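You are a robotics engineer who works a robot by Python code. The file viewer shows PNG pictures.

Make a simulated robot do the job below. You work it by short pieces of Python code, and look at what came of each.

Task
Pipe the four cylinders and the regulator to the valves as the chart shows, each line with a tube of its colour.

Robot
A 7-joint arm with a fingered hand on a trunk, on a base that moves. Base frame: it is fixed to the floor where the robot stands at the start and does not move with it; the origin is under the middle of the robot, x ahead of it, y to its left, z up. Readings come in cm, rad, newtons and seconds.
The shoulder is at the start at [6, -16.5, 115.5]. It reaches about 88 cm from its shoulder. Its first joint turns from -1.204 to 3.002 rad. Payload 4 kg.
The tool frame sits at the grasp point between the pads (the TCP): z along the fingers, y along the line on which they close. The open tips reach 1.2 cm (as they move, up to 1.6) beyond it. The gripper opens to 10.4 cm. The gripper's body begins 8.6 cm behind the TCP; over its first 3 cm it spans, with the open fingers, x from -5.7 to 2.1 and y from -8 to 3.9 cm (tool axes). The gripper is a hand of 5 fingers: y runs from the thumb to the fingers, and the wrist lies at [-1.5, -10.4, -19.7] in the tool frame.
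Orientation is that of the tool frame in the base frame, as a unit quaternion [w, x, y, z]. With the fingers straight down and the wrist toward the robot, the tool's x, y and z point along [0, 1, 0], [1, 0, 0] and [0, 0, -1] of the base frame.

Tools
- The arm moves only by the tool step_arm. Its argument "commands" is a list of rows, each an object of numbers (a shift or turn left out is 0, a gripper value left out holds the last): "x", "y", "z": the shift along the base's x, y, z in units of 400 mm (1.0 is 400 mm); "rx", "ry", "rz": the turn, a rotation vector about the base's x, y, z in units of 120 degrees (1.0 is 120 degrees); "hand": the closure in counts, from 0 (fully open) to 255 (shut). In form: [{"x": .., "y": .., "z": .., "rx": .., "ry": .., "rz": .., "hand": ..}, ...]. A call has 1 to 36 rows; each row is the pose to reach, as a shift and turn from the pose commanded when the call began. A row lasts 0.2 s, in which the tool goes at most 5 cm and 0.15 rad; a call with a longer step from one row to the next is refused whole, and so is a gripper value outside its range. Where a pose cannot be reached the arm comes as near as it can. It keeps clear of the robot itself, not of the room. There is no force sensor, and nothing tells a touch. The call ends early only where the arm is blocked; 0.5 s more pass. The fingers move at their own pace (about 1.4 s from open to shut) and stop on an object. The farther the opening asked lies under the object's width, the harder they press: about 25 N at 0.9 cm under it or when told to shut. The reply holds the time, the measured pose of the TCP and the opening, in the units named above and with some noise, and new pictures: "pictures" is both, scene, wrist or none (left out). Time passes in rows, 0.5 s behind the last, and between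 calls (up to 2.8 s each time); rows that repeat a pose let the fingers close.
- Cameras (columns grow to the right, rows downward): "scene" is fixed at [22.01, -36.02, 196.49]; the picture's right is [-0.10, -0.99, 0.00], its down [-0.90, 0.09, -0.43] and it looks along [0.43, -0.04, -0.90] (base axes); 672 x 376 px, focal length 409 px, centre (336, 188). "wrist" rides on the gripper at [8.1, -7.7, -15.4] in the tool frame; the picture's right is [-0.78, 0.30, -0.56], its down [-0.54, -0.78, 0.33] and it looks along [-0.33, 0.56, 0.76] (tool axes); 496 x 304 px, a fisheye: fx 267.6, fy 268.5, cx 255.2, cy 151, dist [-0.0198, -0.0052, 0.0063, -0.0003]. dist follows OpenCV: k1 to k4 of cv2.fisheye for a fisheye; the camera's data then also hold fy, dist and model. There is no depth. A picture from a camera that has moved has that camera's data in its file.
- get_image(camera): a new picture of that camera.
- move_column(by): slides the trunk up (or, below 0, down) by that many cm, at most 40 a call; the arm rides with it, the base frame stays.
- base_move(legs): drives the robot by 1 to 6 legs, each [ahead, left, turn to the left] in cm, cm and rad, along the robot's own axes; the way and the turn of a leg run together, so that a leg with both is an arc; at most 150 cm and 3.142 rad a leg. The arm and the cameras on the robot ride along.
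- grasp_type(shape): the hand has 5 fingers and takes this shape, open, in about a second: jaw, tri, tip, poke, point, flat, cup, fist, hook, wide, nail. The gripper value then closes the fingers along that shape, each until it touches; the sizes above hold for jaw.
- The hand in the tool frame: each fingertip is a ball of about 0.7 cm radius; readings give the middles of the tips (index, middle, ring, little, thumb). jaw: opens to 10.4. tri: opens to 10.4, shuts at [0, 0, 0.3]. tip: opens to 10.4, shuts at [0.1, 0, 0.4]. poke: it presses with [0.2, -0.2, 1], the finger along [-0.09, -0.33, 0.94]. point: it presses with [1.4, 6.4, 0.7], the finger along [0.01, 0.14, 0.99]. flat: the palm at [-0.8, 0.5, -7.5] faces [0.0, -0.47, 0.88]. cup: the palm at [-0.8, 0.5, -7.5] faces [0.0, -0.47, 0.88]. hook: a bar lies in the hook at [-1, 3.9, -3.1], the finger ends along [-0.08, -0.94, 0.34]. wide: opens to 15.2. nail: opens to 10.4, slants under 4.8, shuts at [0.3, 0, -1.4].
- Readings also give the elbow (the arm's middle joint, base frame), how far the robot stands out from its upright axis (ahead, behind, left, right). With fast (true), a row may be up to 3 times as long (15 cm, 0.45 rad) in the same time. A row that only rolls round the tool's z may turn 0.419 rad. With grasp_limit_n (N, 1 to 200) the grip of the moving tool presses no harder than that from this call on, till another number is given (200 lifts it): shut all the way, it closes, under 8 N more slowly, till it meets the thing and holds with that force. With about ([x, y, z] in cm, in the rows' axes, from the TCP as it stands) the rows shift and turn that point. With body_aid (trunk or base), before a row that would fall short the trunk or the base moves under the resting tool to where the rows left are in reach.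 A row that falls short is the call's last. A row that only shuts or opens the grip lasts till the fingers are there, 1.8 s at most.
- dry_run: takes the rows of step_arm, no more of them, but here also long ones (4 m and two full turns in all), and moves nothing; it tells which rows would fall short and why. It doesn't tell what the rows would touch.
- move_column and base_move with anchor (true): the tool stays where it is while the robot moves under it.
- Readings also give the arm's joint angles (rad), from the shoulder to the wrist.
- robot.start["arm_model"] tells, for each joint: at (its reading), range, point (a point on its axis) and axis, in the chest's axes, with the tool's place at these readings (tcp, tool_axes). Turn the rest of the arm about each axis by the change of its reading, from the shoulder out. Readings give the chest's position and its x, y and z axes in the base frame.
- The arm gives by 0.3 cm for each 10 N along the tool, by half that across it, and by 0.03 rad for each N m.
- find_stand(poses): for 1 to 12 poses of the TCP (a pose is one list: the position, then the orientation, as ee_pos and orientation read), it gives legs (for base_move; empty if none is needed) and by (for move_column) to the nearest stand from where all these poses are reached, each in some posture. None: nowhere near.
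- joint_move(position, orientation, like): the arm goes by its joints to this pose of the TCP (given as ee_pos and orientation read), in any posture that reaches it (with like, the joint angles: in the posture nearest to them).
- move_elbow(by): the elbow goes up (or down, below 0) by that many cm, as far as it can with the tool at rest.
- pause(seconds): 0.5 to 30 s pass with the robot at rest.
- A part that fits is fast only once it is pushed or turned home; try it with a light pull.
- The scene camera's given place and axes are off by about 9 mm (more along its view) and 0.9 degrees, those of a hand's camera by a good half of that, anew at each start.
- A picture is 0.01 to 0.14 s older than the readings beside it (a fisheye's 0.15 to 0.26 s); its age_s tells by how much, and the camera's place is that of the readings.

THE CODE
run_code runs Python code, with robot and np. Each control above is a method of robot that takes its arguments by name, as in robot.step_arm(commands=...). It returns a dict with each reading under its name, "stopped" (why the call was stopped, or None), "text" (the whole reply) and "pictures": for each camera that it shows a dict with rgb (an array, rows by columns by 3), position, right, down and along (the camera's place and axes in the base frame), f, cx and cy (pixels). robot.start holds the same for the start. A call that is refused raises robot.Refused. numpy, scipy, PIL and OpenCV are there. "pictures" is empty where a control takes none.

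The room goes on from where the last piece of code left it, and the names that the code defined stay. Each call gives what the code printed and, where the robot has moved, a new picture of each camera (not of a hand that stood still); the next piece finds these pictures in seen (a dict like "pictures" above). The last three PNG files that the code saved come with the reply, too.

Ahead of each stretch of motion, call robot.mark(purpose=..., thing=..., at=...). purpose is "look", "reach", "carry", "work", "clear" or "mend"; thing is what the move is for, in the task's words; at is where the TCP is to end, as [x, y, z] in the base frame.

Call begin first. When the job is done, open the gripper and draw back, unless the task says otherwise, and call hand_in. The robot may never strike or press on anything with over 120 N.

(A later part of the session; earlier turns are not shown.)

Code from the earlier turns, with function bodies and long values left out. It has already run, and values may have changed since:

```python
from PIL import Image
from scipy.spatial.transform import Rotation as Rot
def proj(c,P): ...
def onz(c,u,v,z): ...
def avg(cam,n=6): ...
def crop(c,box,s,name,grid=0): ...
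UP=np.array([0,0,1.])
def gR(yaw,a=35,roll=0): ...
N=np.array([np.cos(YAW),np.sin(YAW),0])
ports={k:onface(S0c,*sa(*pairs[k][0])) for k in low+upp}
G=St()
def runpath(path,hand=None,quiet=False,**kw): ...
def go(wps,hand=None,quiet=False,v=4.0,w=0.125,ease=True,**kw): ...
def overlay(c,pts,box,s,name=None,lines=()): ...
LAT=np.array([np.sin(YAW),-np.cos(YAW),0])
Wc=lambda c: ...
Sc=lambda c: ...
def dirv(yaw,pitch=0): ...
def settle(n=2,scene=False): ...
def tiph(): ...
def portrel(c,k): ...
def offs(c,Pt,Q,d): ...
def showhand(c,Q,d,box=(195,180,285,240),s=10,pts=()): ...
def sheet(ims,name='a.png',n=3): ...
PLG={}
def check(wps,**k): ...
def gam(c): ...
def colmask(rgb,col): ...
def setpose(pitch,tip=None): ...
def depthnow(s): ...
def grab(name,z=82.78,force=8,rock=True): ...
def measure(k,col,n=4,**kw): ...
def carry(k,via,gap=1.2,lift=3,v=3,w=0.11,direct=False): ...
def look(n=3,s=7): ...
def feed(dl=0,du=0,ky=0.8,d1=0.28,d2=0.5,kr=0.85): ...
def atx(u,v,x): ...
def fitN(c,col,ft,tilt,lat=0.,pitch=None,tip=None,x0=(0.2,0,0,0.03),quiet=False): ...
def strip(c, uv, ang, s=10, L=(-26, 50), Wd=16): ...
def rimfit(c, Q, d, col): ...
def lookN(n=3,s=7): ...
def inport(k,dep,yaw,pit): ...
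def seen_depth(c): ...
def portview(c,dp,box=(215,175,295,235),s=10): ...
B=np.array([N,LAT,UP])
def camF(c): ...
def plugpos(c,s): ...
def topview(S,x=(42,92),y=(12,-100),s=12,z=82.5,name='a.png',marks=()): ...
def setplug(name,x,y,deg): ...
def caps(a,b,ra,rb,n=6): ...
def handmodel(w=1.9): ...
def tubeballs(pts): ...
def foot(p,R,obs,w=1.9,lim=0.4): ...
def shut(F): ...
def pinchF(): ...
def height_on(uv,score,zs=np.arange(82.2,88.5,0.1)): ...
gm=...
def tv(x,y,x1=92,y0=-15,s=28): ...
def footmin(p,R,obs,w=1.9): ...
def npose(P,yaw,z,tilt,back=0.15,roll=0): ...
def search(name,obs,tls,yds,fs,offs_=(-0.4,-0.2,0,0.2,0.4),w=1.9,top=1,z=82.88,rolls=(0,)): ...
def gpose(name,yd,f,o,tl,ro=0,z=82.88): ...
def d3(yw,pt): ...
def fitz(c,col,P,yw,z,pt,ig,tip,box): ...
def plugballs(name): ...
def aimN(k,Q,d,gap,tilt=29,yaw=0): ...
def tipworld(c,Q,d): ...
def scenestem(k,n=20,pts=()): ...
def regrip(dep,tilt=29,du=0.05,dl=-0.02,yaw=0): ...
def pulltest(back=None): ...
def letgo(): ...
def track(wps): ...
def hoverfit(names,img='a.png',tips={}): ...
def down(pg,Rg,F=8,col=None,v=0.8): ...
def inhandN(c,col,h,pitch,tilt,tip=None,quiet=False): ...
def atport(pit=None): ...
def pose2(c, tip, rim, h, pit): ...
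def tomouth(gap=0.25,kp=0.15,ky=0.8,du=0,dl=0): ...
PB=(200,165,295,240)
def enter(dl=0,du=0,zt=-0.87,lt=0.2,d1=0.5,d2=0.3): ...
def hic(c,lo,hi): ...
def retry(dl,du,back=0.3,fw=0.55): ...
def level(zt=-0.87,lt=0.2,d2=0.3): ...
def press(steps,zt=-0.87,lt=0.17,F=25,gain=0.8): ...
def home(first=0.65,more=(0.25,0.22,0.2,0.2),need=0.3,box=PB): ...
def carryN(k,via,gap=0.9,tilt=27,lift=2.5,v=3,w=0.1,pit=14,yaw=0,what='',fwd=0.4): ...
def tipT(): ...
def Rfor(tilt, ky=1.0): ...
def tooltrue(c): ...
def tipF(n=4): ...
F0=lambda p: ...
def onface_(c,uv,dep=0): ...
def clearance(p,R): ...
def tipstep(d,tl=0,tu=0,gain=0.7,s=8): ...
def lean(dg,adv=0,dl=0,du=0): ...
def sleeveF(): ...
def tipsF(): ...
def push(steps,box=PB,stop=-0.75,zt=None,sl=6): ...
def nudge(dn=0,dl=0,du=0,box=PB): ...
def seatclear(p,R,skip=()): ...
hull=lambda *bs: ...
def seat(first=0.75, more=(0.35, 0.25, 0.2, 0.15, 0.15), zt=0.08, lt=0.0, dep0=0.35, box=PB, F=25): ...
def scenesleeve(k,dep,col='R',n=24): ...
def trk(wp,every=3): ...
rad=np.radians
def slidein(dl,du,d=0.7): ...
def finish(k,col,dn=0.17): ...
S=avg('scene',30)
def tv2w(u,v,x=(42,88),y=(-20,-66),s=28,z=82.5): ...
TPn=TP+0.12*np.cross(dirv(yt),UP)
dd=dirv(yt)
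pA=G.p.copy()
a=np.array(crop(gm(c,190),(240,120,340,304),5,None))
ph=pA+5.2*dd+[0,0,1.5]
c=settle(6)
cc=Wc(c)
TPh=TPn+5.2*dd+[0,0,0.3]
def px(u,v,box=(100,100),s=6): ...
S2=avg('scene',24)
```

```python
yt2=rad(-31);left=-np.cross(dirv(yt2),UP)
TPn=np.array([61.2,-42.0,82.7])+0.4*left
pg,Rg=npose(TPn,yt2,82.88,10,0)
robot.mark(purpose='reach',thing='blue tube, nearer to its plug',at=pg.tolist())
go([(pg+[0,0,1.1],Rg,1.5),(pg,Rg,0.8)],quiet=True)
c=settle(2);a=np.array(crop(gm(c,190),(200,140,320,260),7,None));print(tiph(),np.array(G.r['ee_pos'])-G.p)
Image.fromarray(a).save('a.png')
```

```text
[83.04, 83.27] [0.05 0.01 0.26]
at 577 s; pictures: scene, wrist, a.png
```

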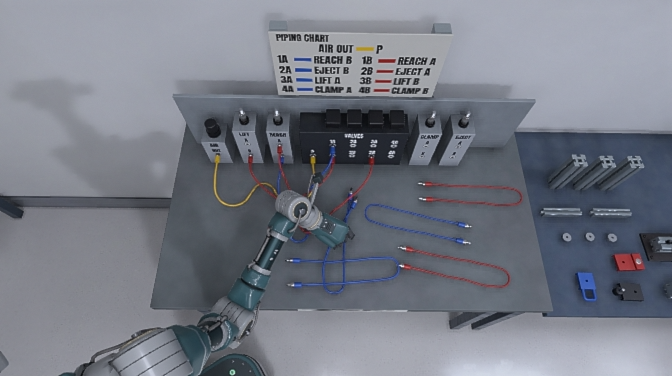

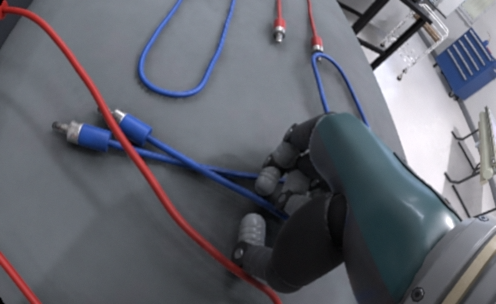

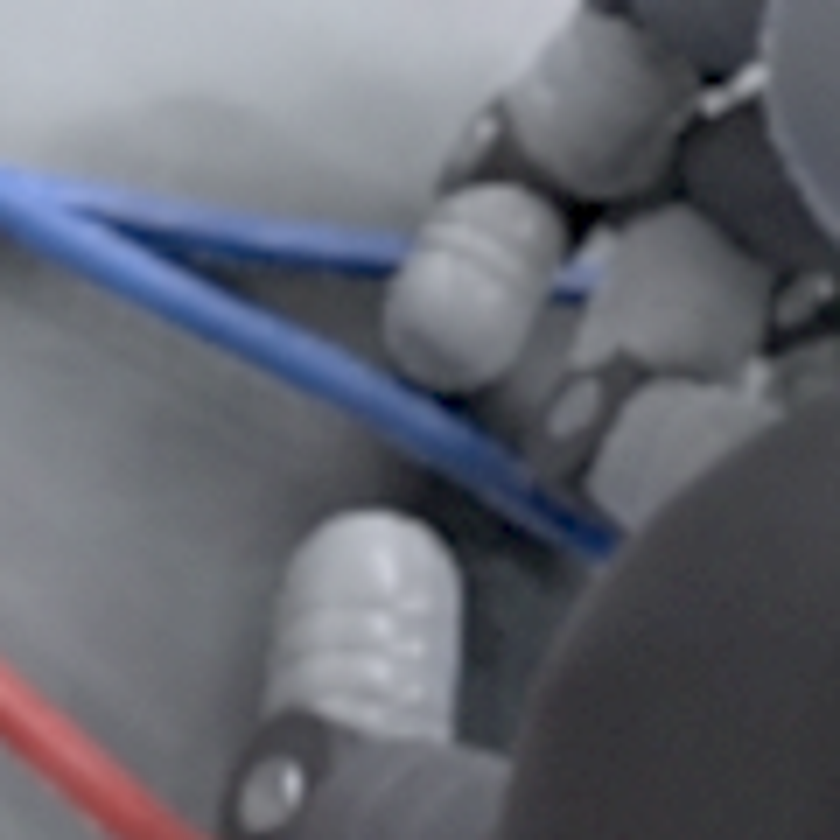

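```python
shut(10);c=settle(2);a=np.array(crop(gm(c,190),(200,140,320,260),7,None));print(G.r['finger_gap'],tiph())
pm,Rm=npose(np.array([58.3,-44.0,0]),rad(-20),84.2,10,0)
pe,Re=npose(np.array([54.6,-49.3,0]),rad(-3),83.9,10,0)
wpd=[(G.p+[-0.4,0,1.1],G.R,1.2),(pm,Rm,1.8),(pe,Re,1.8),(pe-[0,0,0.7],Re,1.2)]
if check(wpd):
    robot.mark(purpose='carry',thing='blue tube, to draw its plug clear of the one beside it',at=wpd[-1][0].tolist())
    go(wpd)
c=settle(3);print(G.r['finger_gap'])
Image.fromarray(np.array(crop(gm(c,190),(0,70,330,304),4,None))).save('a.png')
```

```text
0.0 [83.13, 83.16]
9 rows, clearance 12.5 every row is in reach
t 580.9 pos [54.74, -49.35, 81.87] gap 0.0 stopped None q [-0.133, 0.25, 1.269, 1.754, -0.201, -1.408, 0.925] elbow [27.51, -18.12, 91.23] chestz 123.58
  err [0.07 0.03 0.13] 0.008
0.0
at 581 s; pictures: scene, wrist, a.png
```

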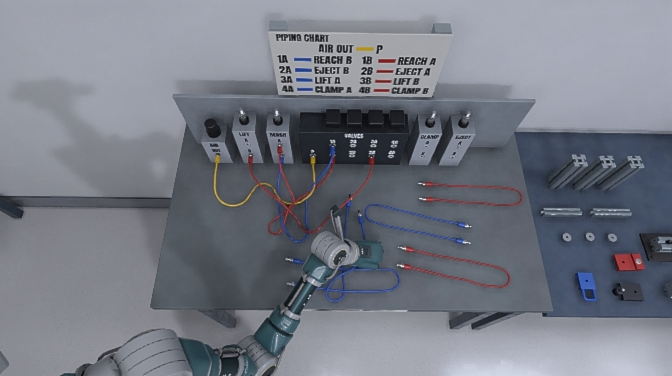

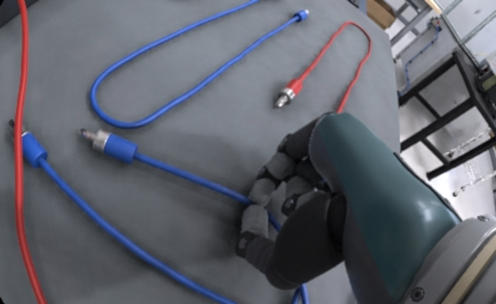

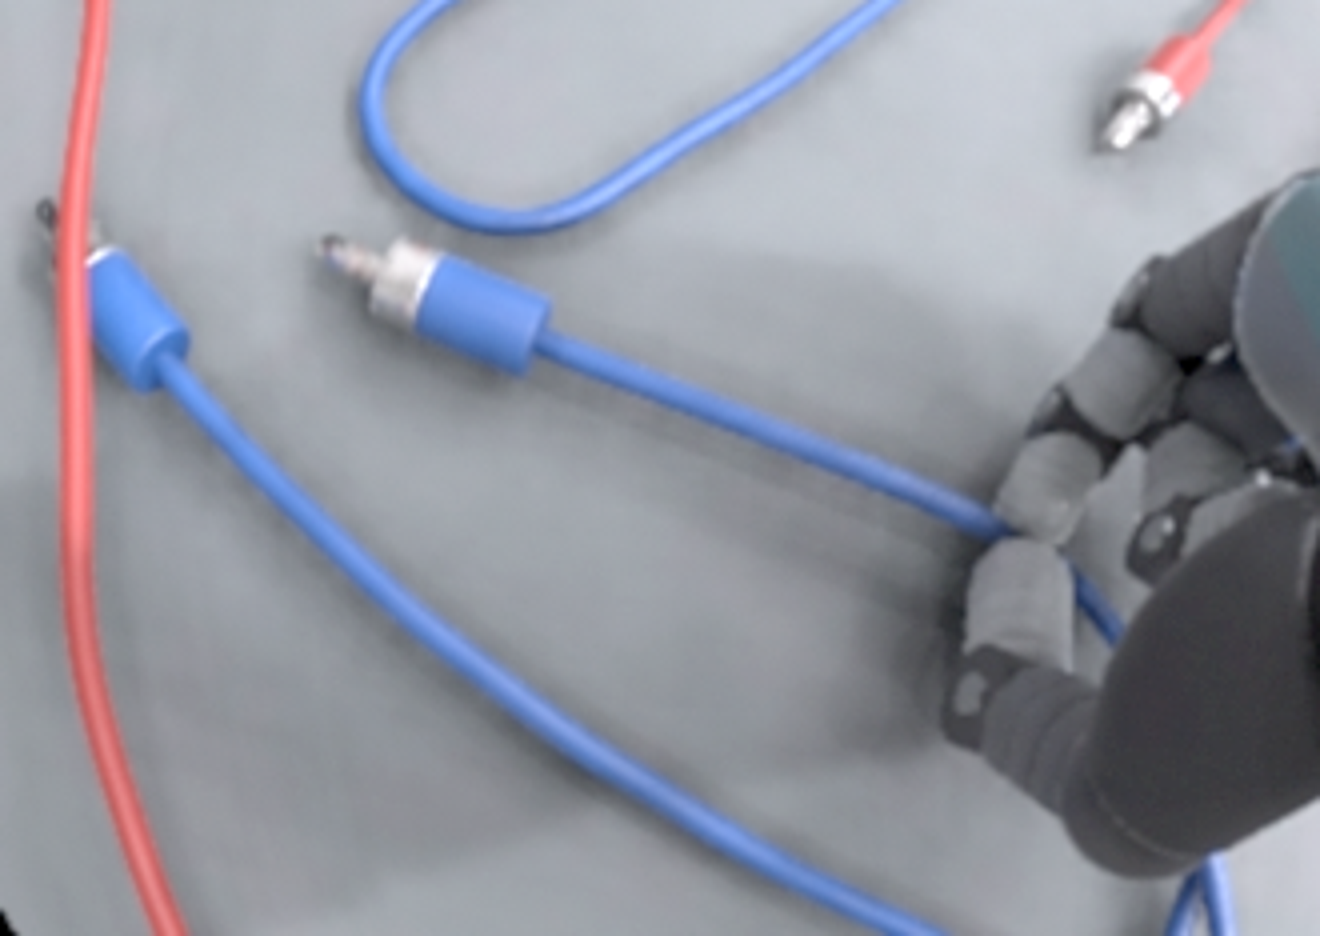

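```python
cc=Wc(c);Pb=onz(cc,480/4-.5,70+315/4-.5,82.7);print(Pb,onz(cc,325/4-.5,70+245/4-.5,82.7))
setplug('B2b',Pb[0],Pb[1]+0.5,-8)
pg,Rg=gpose('B2b',-8,-0.35,0,31)
robot.mark(purpose='reach',thing='plug of a blue tube for LIFT A',at=pg.tolist())
runpath([(G.p,G.R)],hand=[200],quiet=True)
go([(G.p+[1,0,2.6],G.R,1.6),(pg+[0,0,1.9],Rg,2.5)])
c=settle(4);cc=Wc(c)
Image.fromarray(np.array(crop(gm(c,190),(100,90,330,304),5,None))).save('a.png')
S2=avg('scene',20);topview(S2,x=(38,80),y=(-20,-66),s=26,name='b.png')
```

```text
[ 64.48 -49.04  82.7 ] [ 67.56 -48.82  82.7 ]
t 585.2 pos [64.75, -48.54, 83.58] gap 2.3 stopped None q [0.037, 0.239, 1.243, 1.672, -0.244, -1.14, 1.152] elbow [32.21, -15.32, 91.0] chestz 123.57
  err [0.04 0.11 0.14] 0.008
at 586 s; pictures: scene, wrist, a.png, b.png
```

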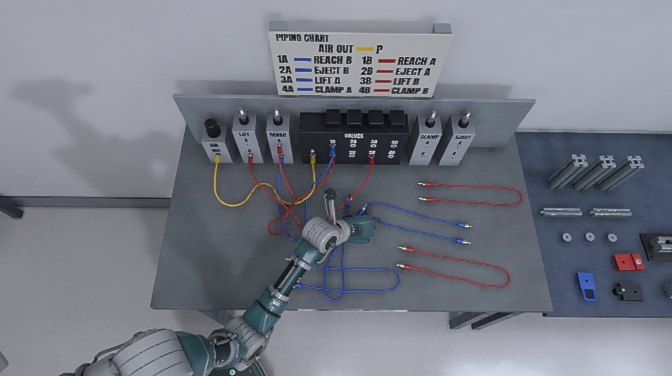

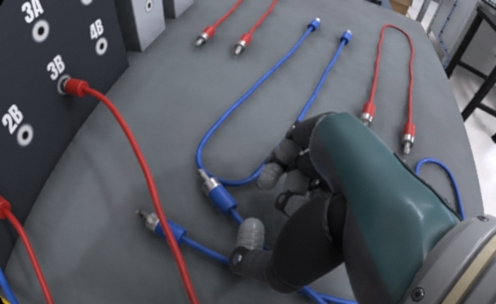

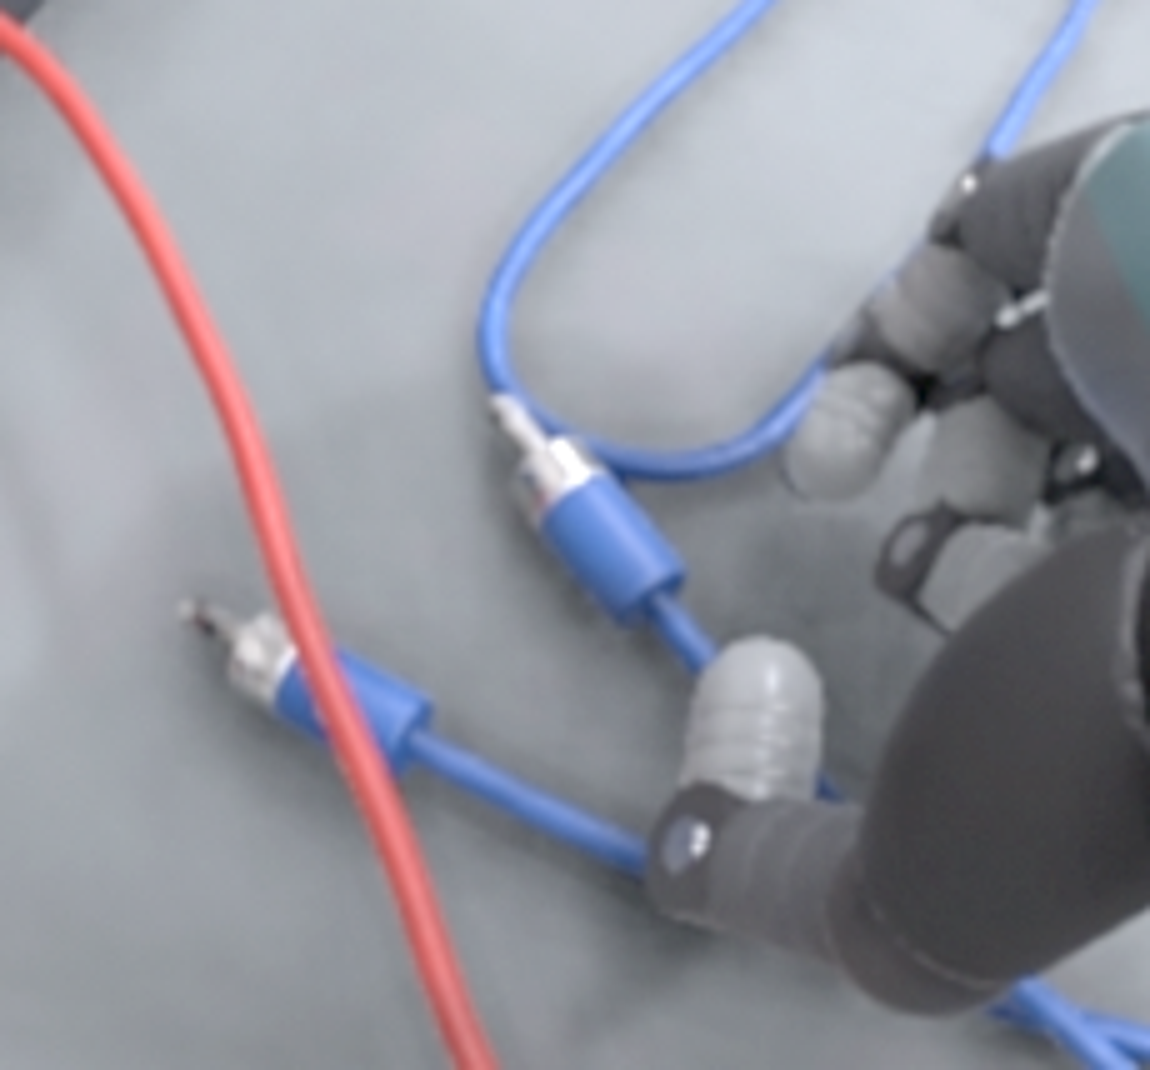

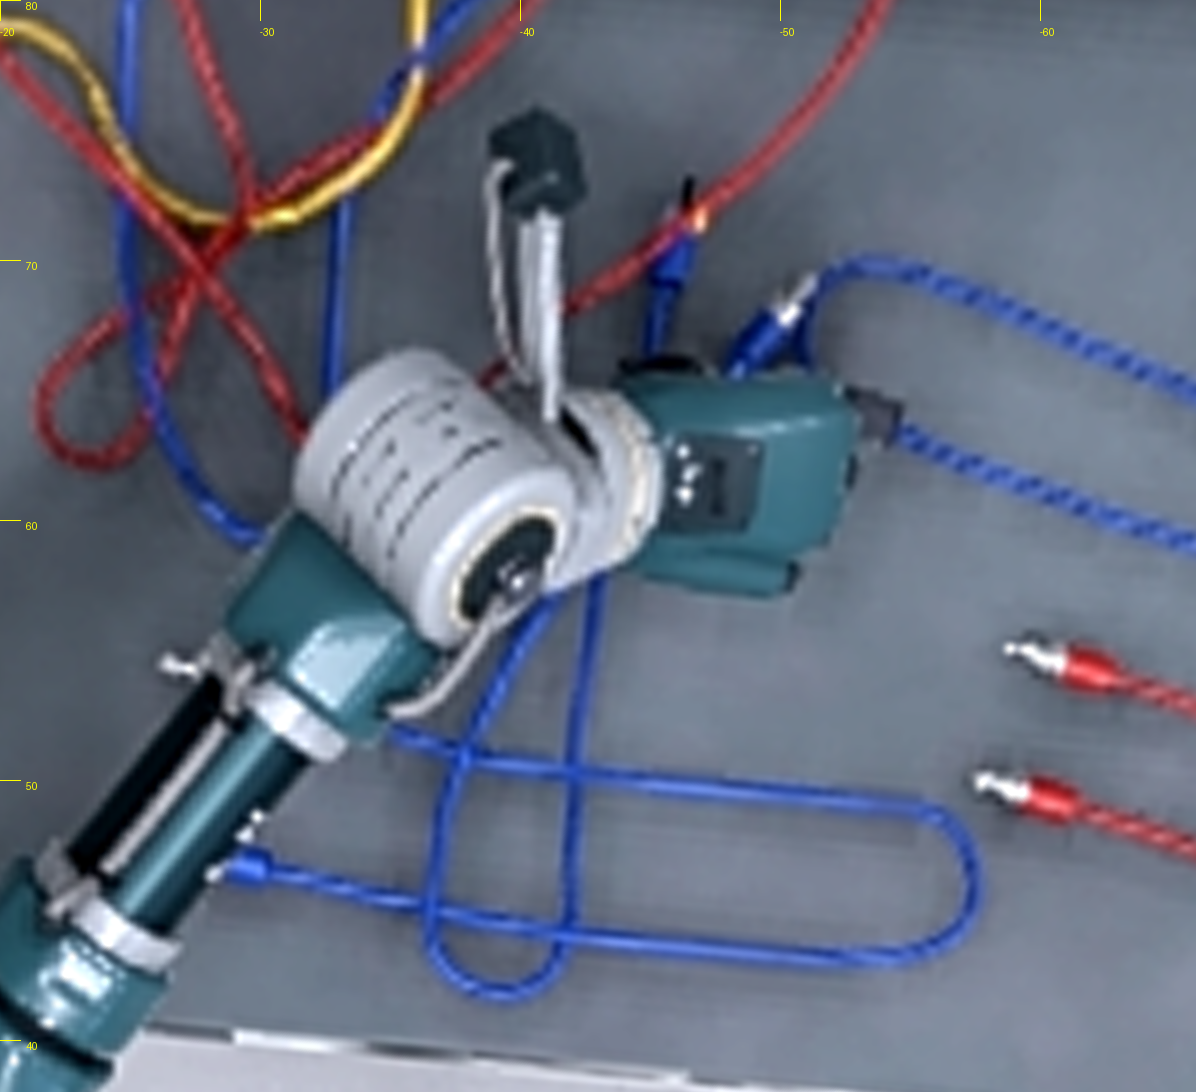

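```python
c=avg('wrist',10);cc=Wc(c);pxx=lambda u,v:px(u,v,(100,90),5)
Pb=onz(cc,*pxx(612,548),82.7);Tb=onz(cc,*pxx(497,400),82.7);Pa=onz(cc,*pxx(350,705),82.7);Ta=onz(cc,*pxx(183,605),82.7)
ya=lambda P,T:np.degrees(np.arctan2(*(T-P)[1::-1]))
print(Pb,ya(Pb,Tb),np.linalg.norm(Tb-Pb),Pa,ya(Pa,Ta),np.linalg.norm(Ta-Pa))
setplug('B2b',*Pb[:2],ya(Pb,Tb));setplug('B2a',*Pa[:2],ya(Pa,Ta))
b4=[onz(cc,*pxx(u,v),82.23) for u,v in[(700,60),(560,190),(497,300),(500,385),(560,438),(640,464),(720,458),(790,415),(825,370),(1000,150)]];print(np.round(b4,1))
ta=[onz(cc,*pxx(u,v),z) for u,v,z in[(420,745,82.65),(530,805,82.4),(645,862,82.25),(1010,1010,82.25)]];tb=[onz(cc,*pxx(u,v),z) for u,v,z in[(660,610,82.7),(705,665,82.7),(830,790,82.7),(1030,990,82.7)]];print(np.round(ta,1),np.round(tb,1))
obsb={'B2a':plugballs('B2a')[:13],'ta':tubeballs(ta),'B4':tubeballs(b4)}
obsa={'B2b':plugballs('B2b')[:13],'tb':tubeballs(tb),'B4':tubeballs(b4)}
print('B2b');search('B2b',obsb,[24,30],range(-70,-5,5),[-0.6,-0.3],offs_=(-0.6,-0.3,0,0.3,0.6),top=2,rolls=(0,10,-10))
print('B2a');search('B2a',obsa,[24,30],range(-40,25,5),[-0.3,0],offs_=(-0.6,-0.3,0,0.3,0.6),top=2,rolls=(0,10))
```

```text
[ 66.79 -49.28  82.7 ] -41.3576883757321 3.1992728410186397 [ 69.99 -45.93  82.7 ] -14.811779034263811 3.178969510309309
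[[ 67.6 -60.   82.2]
 [ 69.4 -56.2  82.2]
 [ 69.9 -53.6  82.2]
 [ 69.3 -51.9  82.2]
 [ 68.1 -51.2  82.2]
 [ 66.7 -51.   82.2]
 [ 65.5 -51.4  82.2]
 [ 64.5 -52.4  82.2]
 [ 64.1 -53.4  82.2]
 [ 61.4 -59.1  82.2]]
[[ 68.8 -45.6  82.6]
 [ 67.1 -45.2  82.4]
 [ 65.3 -44.7  82.2]
 [ 59.9 -43.4  82.2]] [[ 65.9 -48.4  82.7]
 [ 65.1 -47.7  82.7]
 [ 63.  -46.2  82.7]
 [ 59.7 -43.7  82.7]]
B2b
tilt 24 roll 0 f -0.6 [((0.17, 'thumb', 'B2a'), -70, 0.6, 7.3), ((0.08, 'thumb', 'B2a'), -35, 0, 9.7)]
tilt 24 roll 0 f -0.3 [((0.27, 'thumb', 'B2a'), -70, 0.6, 7.0), ((0.15, 'thumb', 'B2a'), -70, 0.3, 6.7)]
tilt 24 roll 10 f -0.6 [((-0.01, 'thumb', 'ta'), -15, 0.6, 11.7), ((-0.04, 'thumb', 'ta'), -20, 0.6, 10.9)]
tilt 24 roll 10 f -0.3 [((-0.06, 'thumb', 'ta'), -15, 0.3, 11.4), ((-0.07, 'index', 'B4'), -10, 0.3, 12.3)]
tilt 24 roll -10 f -0.6 [((0.9, 'little', 'ta'), -70, 0.6, 9.9), ((0.84, 'little', 'ta'), -70, 0.3, 9.6)]
tilt 24 roll -10 f -0.3 [((0.75, 'index', 'B4'), -70, -0.3, 8.8), ((0.74, 'index', 'B4'), -70, 0, 9.1)]
tilt 30 roll 0 f -0.6 [((0.05, 'thumb', 'B2a'), -70, 0.6, 8.0), ((0.05, 'thumb', 'ta'), -35, 0, 11.2)]
tilt 30 roll 0 f -0.3 [((0.15, 'thumb', 'B2a'), -70, 0.6, 7.7), ((0.03, 'thumb', 'B2a'), -70, 0.3, 7.4)]
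tilt 30 roll 10 f -0.6 [((-0.06, 'thumb', 'ta'), -15, 0.6, 13.4), ((-0.08, 'thumb', 'ta'), -10, 0.3, 14.2)]
tilt 30 roll 10 f -0.3 [((-0.08, 'index', 'B4'), -10, 0.3, 14.0), ((-0.1, 'thumb', 'ta'), -15, 0.3, 13.1)]
tilt 30 roll -10 f -0.6 [((0.63, 'thumb', 'B2a'), -60, 0.3, 11.3), ((0.6, 'index', 'B4'), -60, 0.6, 11.6)]
tilt 30 roll -10 f -0.3 [((0.52, 'little', 'ta'), -65, 0.3, 10.9), ((0.49, 'index', 'B4'), -65, 0.6, 11.1)]
B2a
tilt 24 roll 0 f -0.3 [((0.49, 'index', 'B2b'), -10, -0.6, 9.6), ((0.47, 'little', 'tb'), -5, -0.6, 10.3)]
tilt 24 roll 0 f 0 [((0.6, 'index', 'B2b'), -10, -0.6, 9.3), ((0.52, 'index', 'B2b'), -15, -0.6, 8.6)]
tilt 24 roll 10 f -0.3 [((1.0, '', ''), -25, -0.6, 6.7), ((1.0, '', ''), -20, -0.6, 7.6)]
tilt 24 roll 10 f 0 [((1.0, '', ''), -40, -0.6, 4.1), ((1.0, '', ''), -35, -0.6, 4.8)]
tilt 30 roll 0 f -0.3 [((0.34, 'index', 'B2b'), -15, -0.6, 10.6), ((0.29, 'index', 'B2b'), -20, -0.6, 9.9)]
tilt 30 roll 0 f 0 [((0.45, 'index', 'B2b'), -15, -0.6, 10.3), ((0.39, 'index', 'B2b'), -20, -0.6, 9.6)]
tilt 30 roll 10 f -0.3 [((1.0, 'index', 'B2b'), -20, -0.6, 9.2), ((0.96, 'index', 'B2b'), -25, -0.6, 8.3)]
tilt 30 roll 10 f 0 [((1.0, '', ''), -40, -0.6, 5.4), ((1.0, '', ''), -35, -0.6, 6.3)]
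at 586 s; pictures: none, as the robot has not moved
```

```python
pg,Rg=gpose('B2b',-62,-0.45,0.3,30,-10,z=82.85)
print(foot(pg,Rg,obsb,lim=0.8))
wp=[(pg+[-0.8,0,2.0],Rg,1.5),(pg+[0,0,1.3],Rg,1.2)]
if check(wp):
    robot.mark(purpose='reach',thing='plug of a blue tube for LIFT A',at=pg.tolist())
    go(wp);hoverfit(['B2b'])
```

```text
[(0.57, 'index', 'B4'), (0.59, 'little', 'ta'), (0.65, 'little', 'bench'), (0.65, 'thumb', 'B2a'), (0.76, 'ring', 'bench')]
11 rows, clearance 11.1 every row is in reach
t 588.4 pos [66.43, -49.39, 83.2] gap 2.31 stopped None q [0.499, 0.37, 1.248, 1.283, -0.967, -1.457, 2.004] elbow [46.18, -12.39, 96.45] chestz 123.56
  err [-0.16  0.16  0.13] 0.009
B2b moved by [-0.13  0.03] -1.6 -> [ 66.65 -49.24] -43
at 589 s; pictures: scene, wrist, a.png
```

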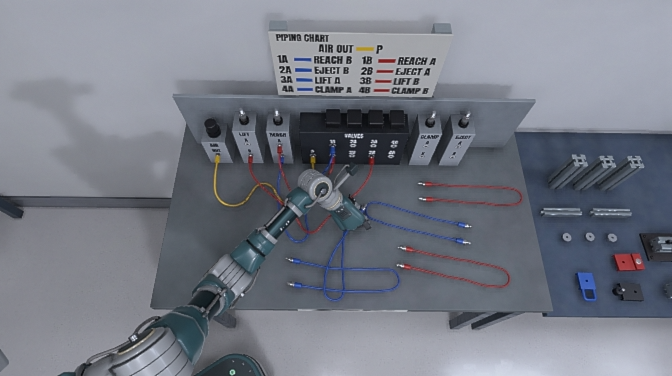

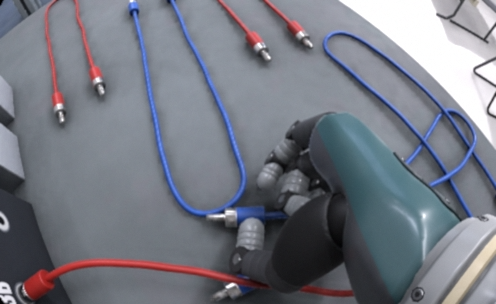

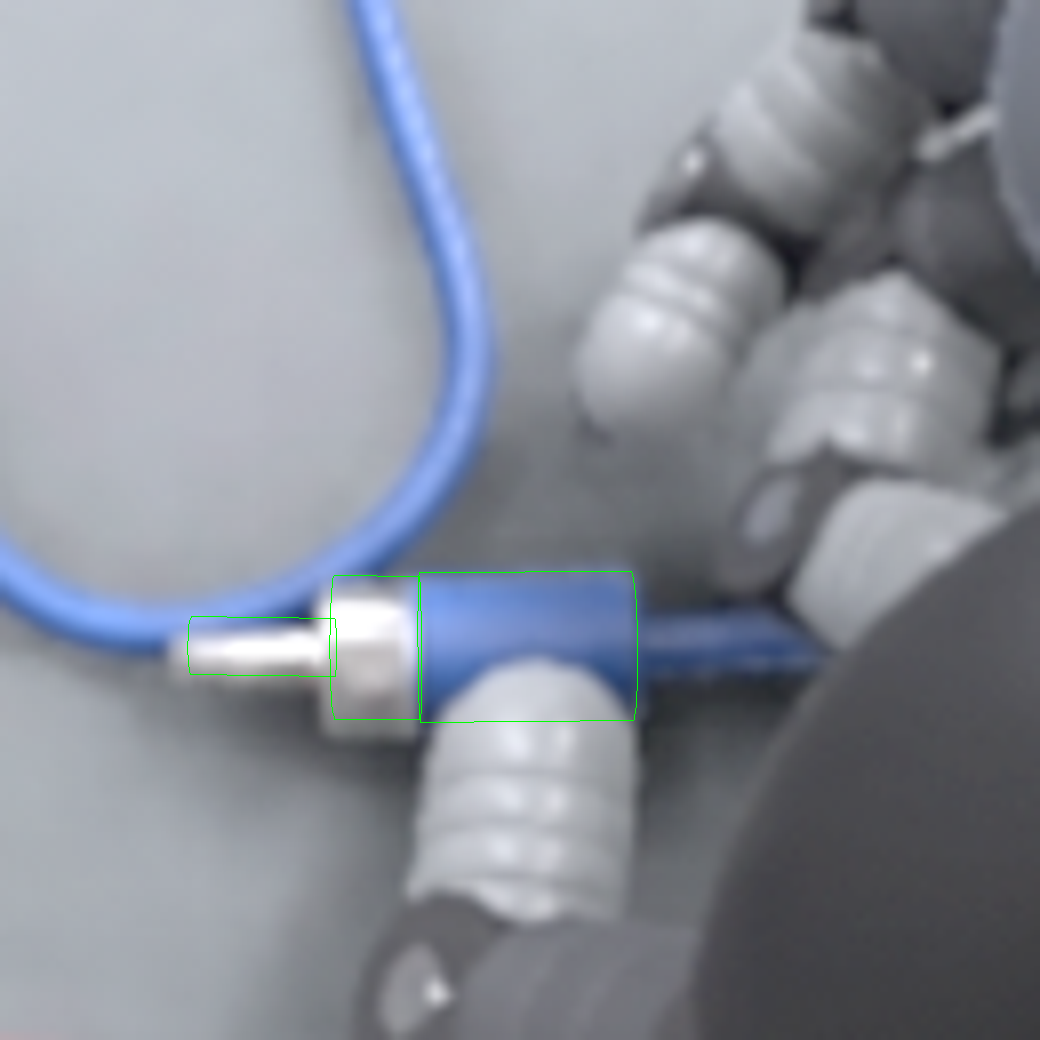

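```python
PLG['B2b']=(G.fit['B2b'][0]+[0.05,0.02,0],G.fit['B2b'][1])
pg,Rg=gpose('B2b',-60,-0.35,0.15,30,-10,z=82.78)
down(pg,Rg,15)
```

```text
down: err [ 0.04 -0.04  0.14] tips [82.79, 83.57] [[0.15, 1.94, -1.4], [-0.92, -0.41, -4.74]]
gap 0.7 [82.95, 83.46] [0.29, 1.0, -1.38] [0.31, -1.3, -1.52]
at 592 s; pictures: scene, wrist, a.png
```

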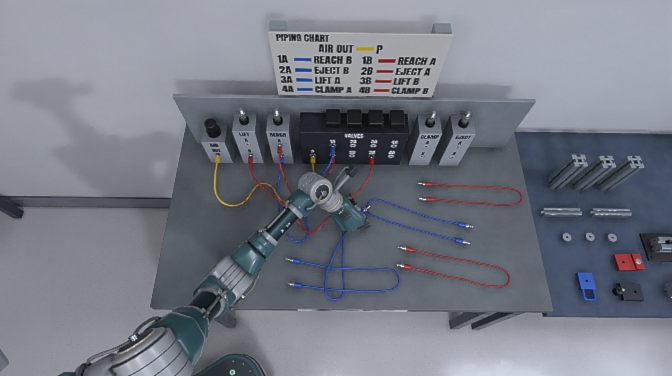

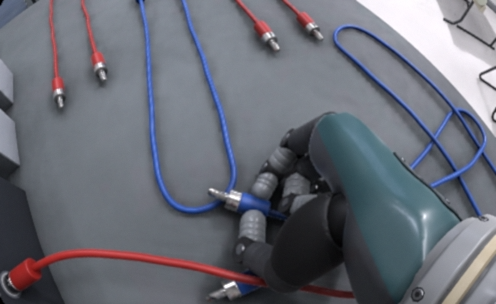

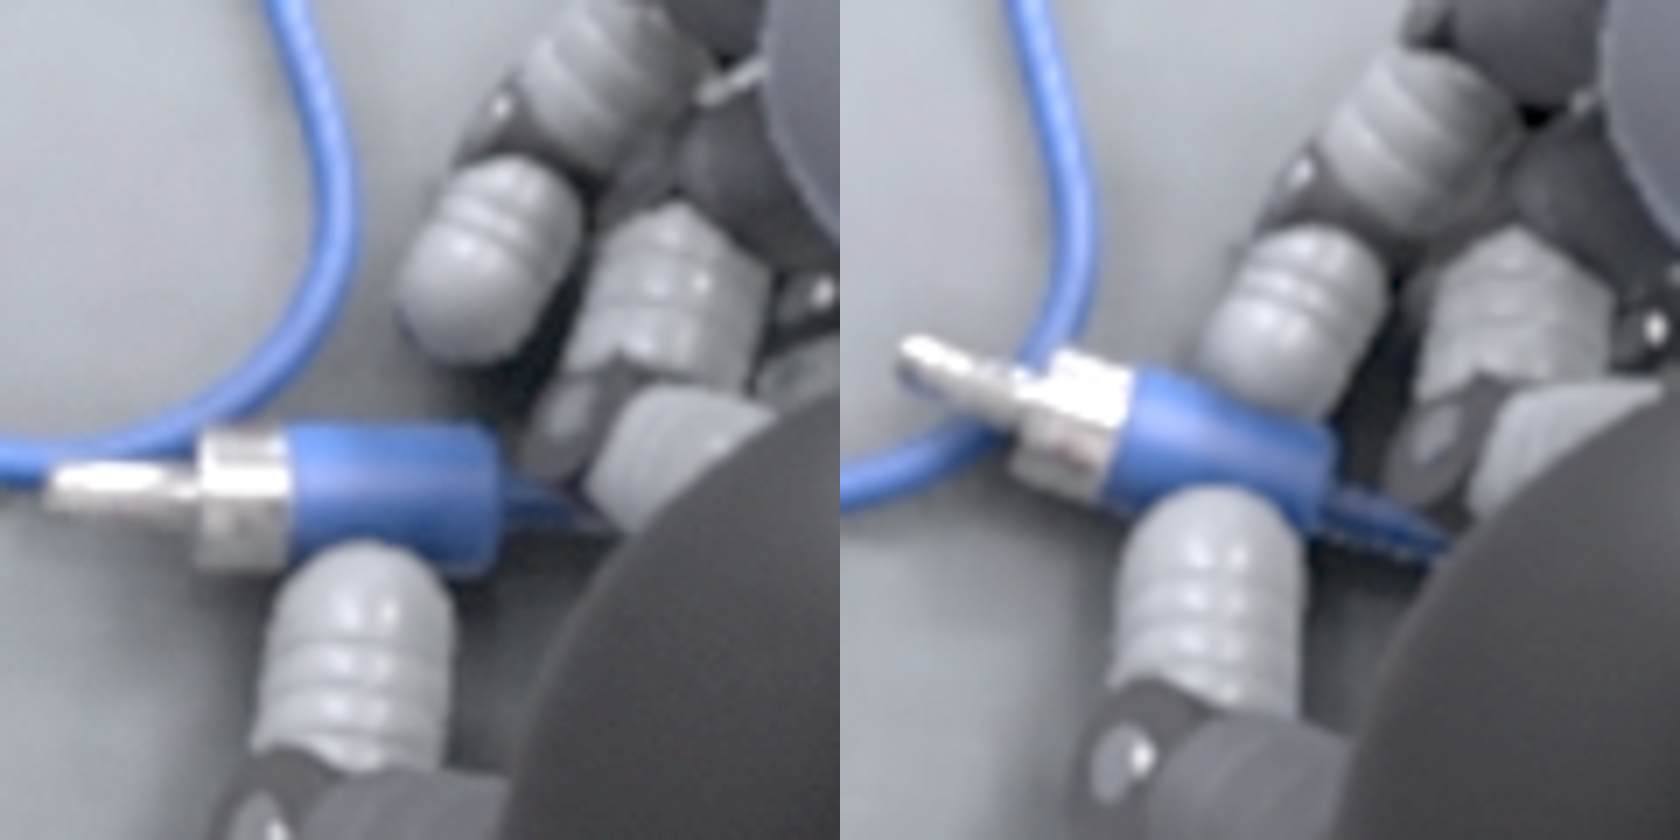

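```python
G.col='B';G.h=0.88
via=[(G.p+[-1.5,0,3.5],G.R,1.6),(np.array([63,-44,93.]),gR(rad(-35),30)),(np.array([67,-26,97.]),gR(rad(-8),30)),(np.array([76,-17.5,94.5]),gR(rad(-5),30))]
carryN('LA',via,gap=1.0,tilt=30,lift=0,v=3.0,w=0.11,pit=6,what='blue',fwd=0.38)
```

```text
23 rows, clearance 1.1 every row is in reach
lowest elbow [37.3 -2.5 91.9]
t 597.3 pos [82.71, -17.09, 92.72] gap 0.58 stopped None q [0.457, 0.192, 0.412, 1.614, -0.73, -1.642, 1.642] elbow [43.85, -5.99, 94.71] chestz 123.46
  err [-0.01  0.13  0.2 ] 0.002
gap 0.59 [0.47, 0.87, -1.33] [0.22, -1.3, -1.5] elbow [43.85, -5.99, 94.71]
in hand: fwd of pinch 0.31 right -0.2 yaw 3.3 pitch 6 cost 16.3
port LA score 31 px off [-1.66  0.94]
tip->port: ahead,right,up [ 1.31 -0.09 -0.32]  axis yaw(right),pitch deg [3.3  3.02]
cols from 242 rows from 142 port at [246.86 143.82]
[[ 93  93  91  85  93  91  87  90  88  91  97]
 [ 92  92  78 110  90  81 102  99  79  88  92]
 [ 92  92  80 109  76  46  75 112  72  90  95]
 [ 90  91  88  83  81  90  91  87  84  92  93]
 [ 91  90  87  71  74  88  88  89  91  91  91]
 [ 91  90  85  75  72  85  88  90  91  90  90]
 [ 91  90  88  93  78  87  88  91  91  91  91]]
at 598 s; pictures: scene, wrist, a.png, b.png
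```

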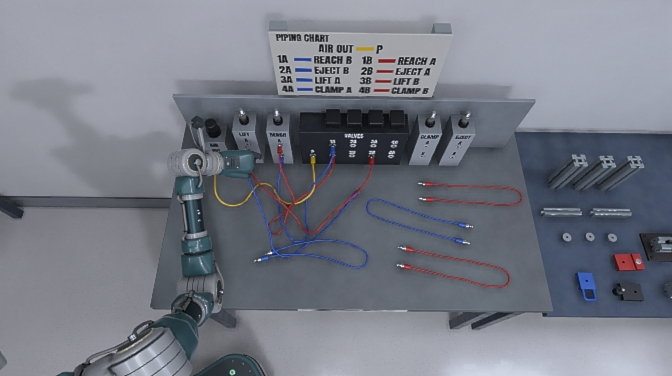

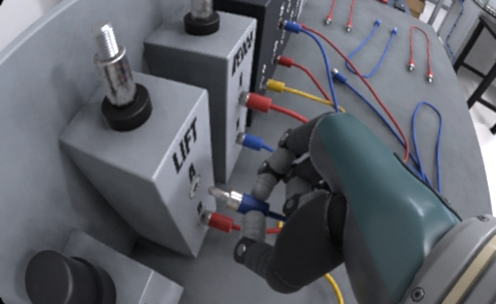

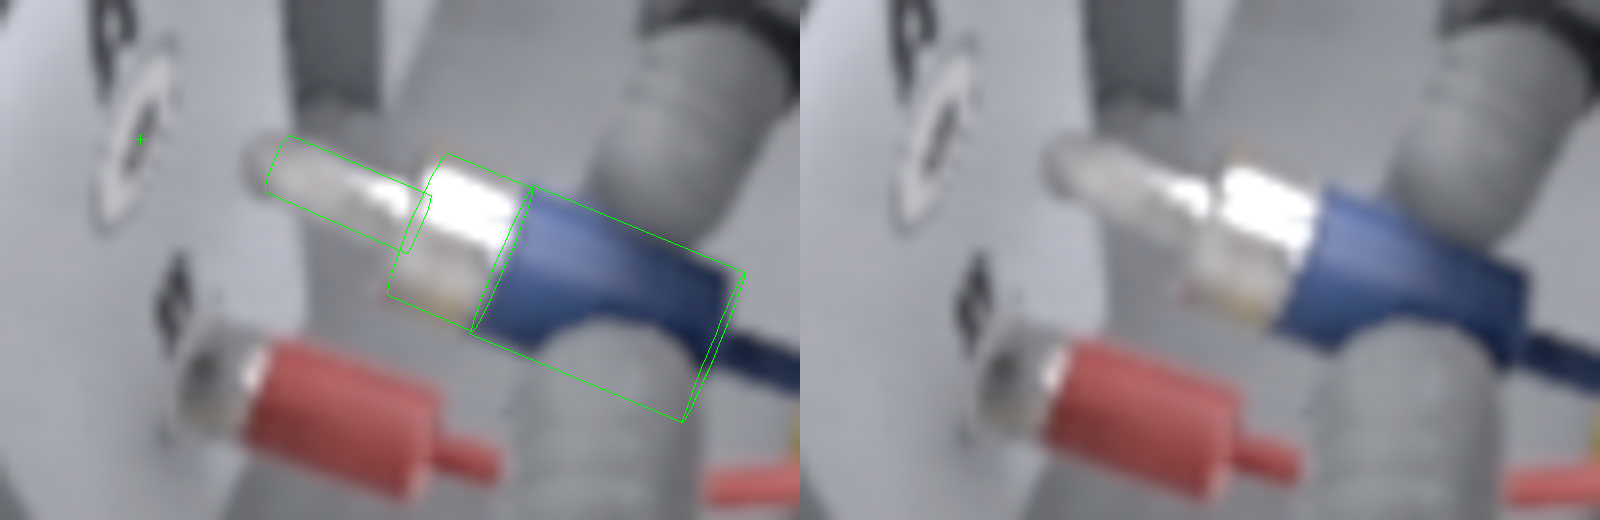

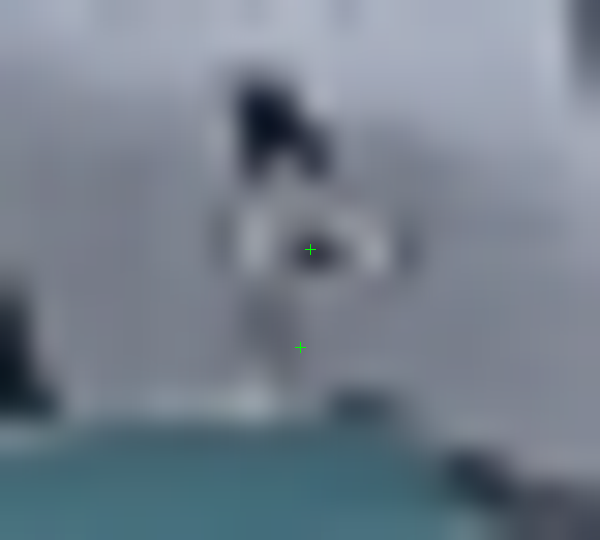

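```python
def scanpose(tip8,rim8,hs,pits):
    c=G.c;sc_=Sc(S);k=G.k;u=proj(sc_,ports[k]).round().astype(int)
    tip=np.array([178,170])+np.array(tip8)/8-0.5;rim=np.array([178,170])+np.array(rim8)/8-0.5;G.tr=(tip,rim)
    for h in hs:
        for pit in pits:
            print(h,pit,end=' ');Q,d=pose2(c,tip,rim,h,pit);T=tipworld(c,Q,d);print('    scene tip px(30x)',((proj(sc_,T)-u+[10,8]+0.5)*30).round(),'rel',B@(T-ports[k]))
scanpose((250,163),(502,258),(0.7,0.9),(6,12,18))
```

```text
0.7 6 fwd of pinch 0.41 right -0.05 yaw 0.3 res [ 1.   0.4 -0.9 -0.4]
    scene tip px(30x) [304. 349.] rel [-1.2   0.08  0.14]
0.7 12 fwd of pinch 0.4 right -0.05 yaw -2.0 res [ 0.7  0.3 -0.7 -0.2]
    scene tip px(30x) [284. 336.] rel [-1.26 -0.05  0.46]
0.7 18 fwd of pinch 0.4 right -0.06 yaw -4.6 res [ 0.6  0.2 -0.6 -0.2]
    scene tip px(30x) [264. 325.] rel [-1.32 -0.18  0.77]
0.9 6 fwd of pinch 0.37 right -0.13 yaw 0.3 res [ 0.8  0.3 -0.8 -0.3]
    scene tip px(30x) [291. 341.] rel [-1.24 -0.    0.34]
0.9 12 fwd of pinch 0.35 right -0.14 yaw -2.0 res [ 0.5  0.2 -0.5 -0.2]
    scene tip px(30x) [271. 328.] rel [-1.29 -0.13  0.66]
0.9 18 fwd of pinch 0.36 right -0.14 yaw -4.6 res [ 0.4  0.1 -0.4 -0.1]
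    scene tip px(30x) [251. 317.] rel [-1.36 -0.26  0.97]
at 598 s; pictures: none, as the robot has not moved
```

```python
G.h=0.9;G.pit=13;G.Q,G.d=pose2(G.c,*G.tr,G.h,G.pit)
for tl in(20,22,25):
    pp,Rp=aimN('LA',G.Q,G.d,-1.7,tl,2);print(tl,clearance(pp,Rp),seatclear(pp,Rp))
BX=(232,194,268,214)
tomouth(0.4,kp=0.05,ky=0.9)
G.Pt,uv=portrel(G.c,'LA');offs(G.c,G.Pt,G.Q,G.d);print(tipsF())
Image.fromarray(showhand(gm(G.c,220),G.Q,G.d,(178,170,278,235),8,[uv])).save('b.png')
```

```text
fwd of pinch 0.35 right -0.14 yaw -2.5 res [ 0.5  0.2 -0.5 -0.2]
20 0.500970645171833 (4.53, 'LB')
22 0.5078645729901865 (4.42, 'LB')
25 0.5108559903616339 (4.25, 'LB')
tip->port: ahead,right,up [ 1.3   0.16 -0.71]  axis yaw(right),pitch deg [-2.44  9.96]
gap 0.59 err [-0.03 -0.1   0.14] shift [-0.6  -0.53  4.33] tcpF [-3.1   0.17 -1.6 ] depth -0.21
cols from 242 rows from 142 port at [246.86 143.82]
[[ 80  83  79  77  86  80  78  83  85  84  91]
 [ 81  78  66  94  77  73  85  91  76  84  89]
 [ 81  79  68  95  63  27  55  99  67  85  91]
 [ 78  78  75  74  63  29  36  78  78  86  89]
 [ 78  78  76  77  66  76  65  81  86  85  87]
 [ 77  77  77  76  69 103  84  77  84  83  86]
 [ 68  67  67  67  64  83  77  75  78  81  84]]
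port LA score 22 px off [-1.16  0.29]
tip->port: ahead,right,up [ 0.35 -0.03  0.15]  axis yaw(right),pitch deg [-0.31  9.17]
[-3.56  0.   -0.26]
at 600 s; pictures: scene, wrist, a.png, b.png
```

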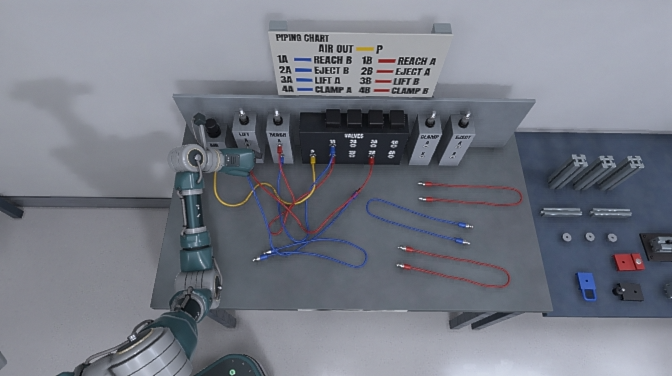

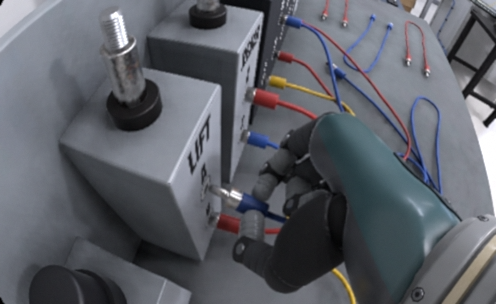

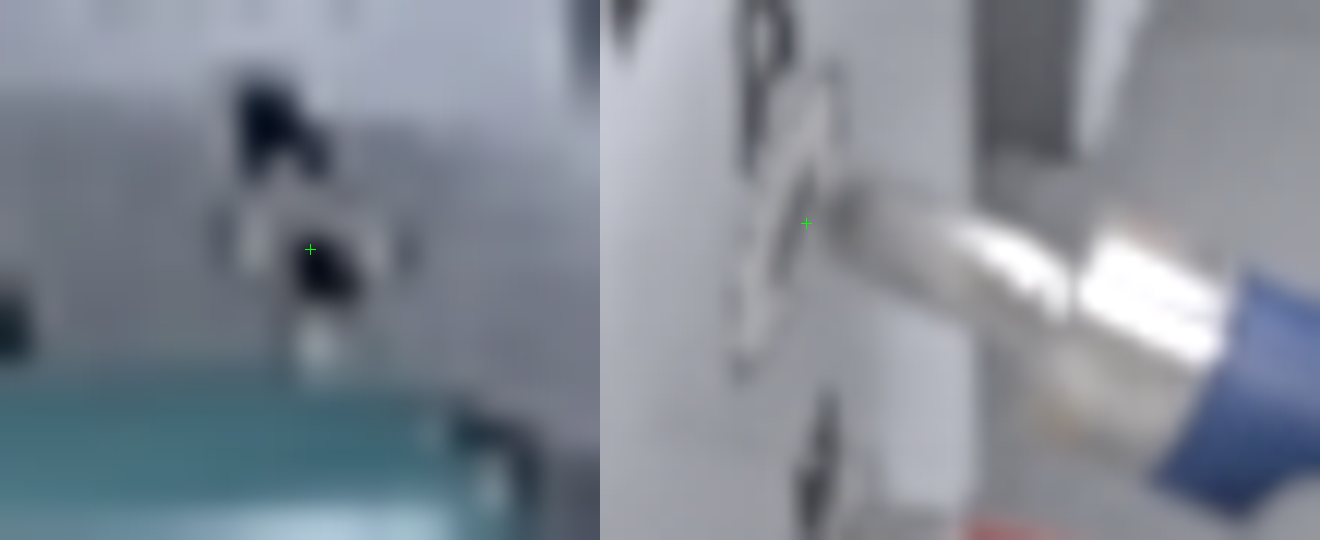

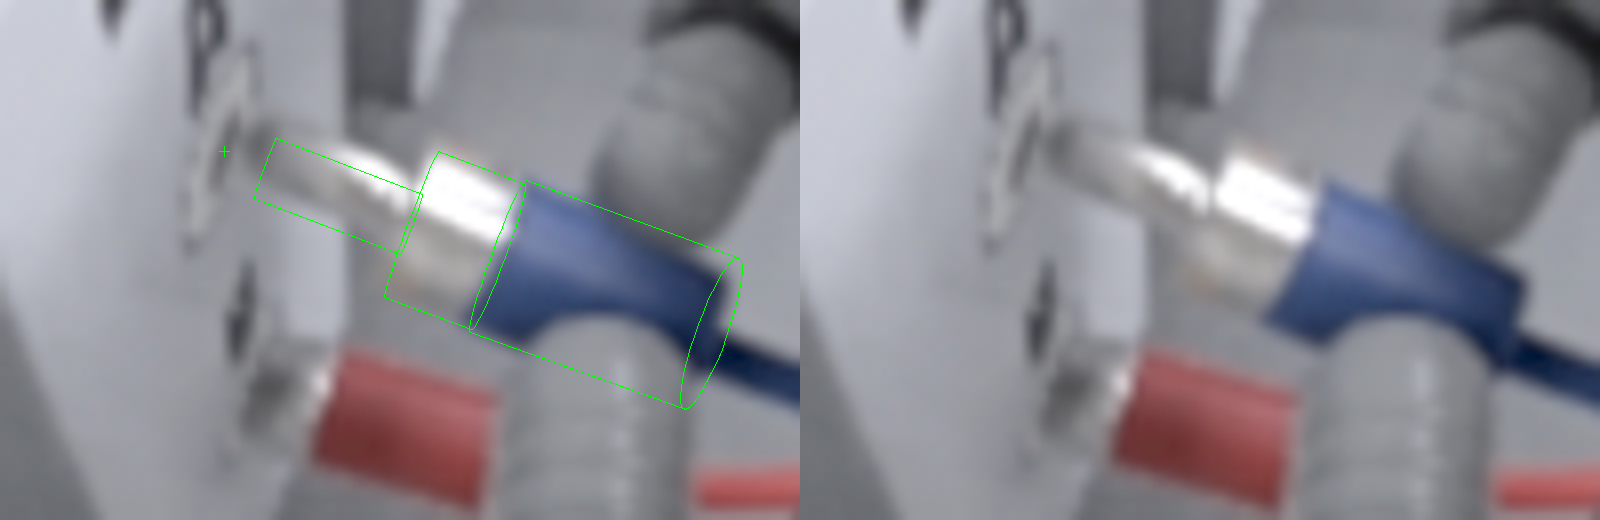

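```python
G.Q,G.d=pose2(G.c,np.array([178,170])+np.array([252,141])/8-0.5,np.array([178,170])+np.array([497,252])/8-0.5,0.9,13)
slidein(-0.17,-0.04,0.62)
```

```text
fwd of pinch 0.41 right -0.16 yaw 1.6 res [ 0.5  0.2 -0.5 -0.2]
gap 0.53 err [-0.17 -0.04 -0.  ] shift [ 1.22  0.2  -0.19] tcpF [-2.62  0.06 -1.78] depth 0.2
tips [-3.56  0.   -0.26] -> [-3.08 -0.11 -0.44] advance 0.39
at 602 s; pictures: scene, wrist, a.png
```

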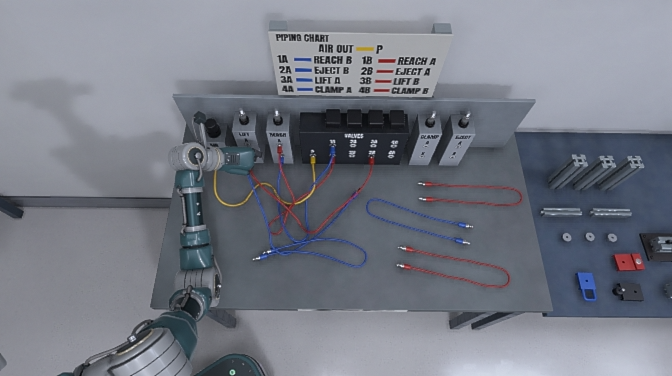

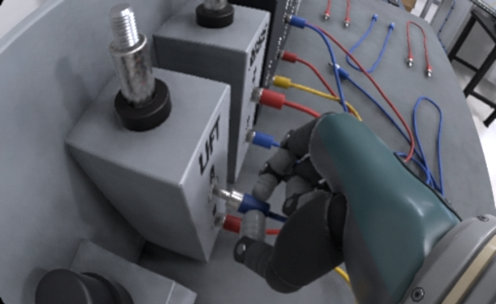

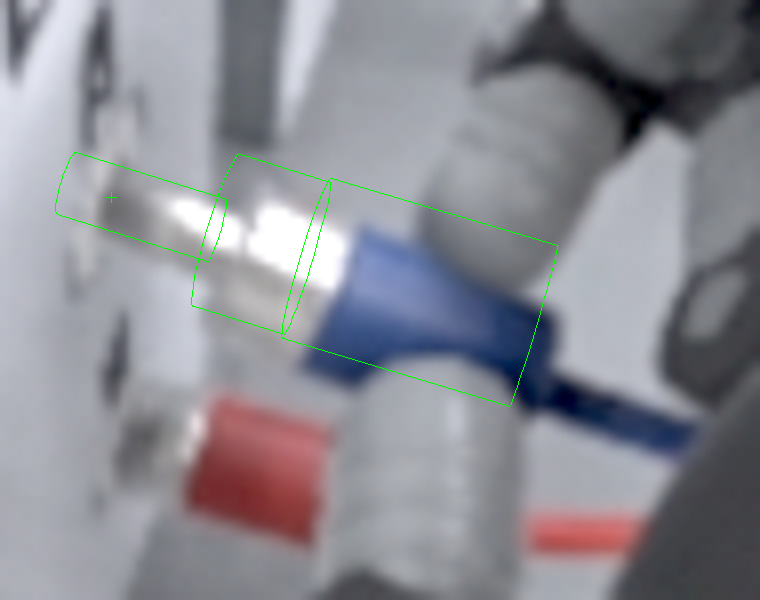

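```python
def swing(dp,dy,adv,dl=0,du=0,dep=0.5):
    T=G.p+G.R@(G.Q+2.9*G.d);dR=Rot.from_rotvec(np.radians(dy)*UP-np.radians(dp)*LAT).as_matrix()
    p1=T+dR@(G.p-T)+dl*LAT+du*UP;R1=dR@G.R
    go([(p1+0.3*adv*N,R1,0.4),(p1+adv*N,R1,0.25)],w=0.04,quiet=True,ease=False);lookN(4)
    print('tips',tipsF(),'advance',round(plugpos(G.c,G.s)-G.a0,2),'axis',np.degrees([(G.R@G.d)@LAT,(G.R@G.d)[2]]).round(1))
    sheet([portview(G.c,dep,PB,8)[0]],n=1)
swing(9,1.5,0.35,dl=0.03,du=0.05)
```

```text
gap 0.53 err [-0.22 -0.   -0.09] shift [ 1.36  0.35 -0.6 ] tcpF [-2.51  0.2  -1.38] depth 0.44
tips [-2.76  0.04  0.01] advance 2.96 axis [2.3 0.5]
at 604 s; pictures: scene, wrist, a.png
```

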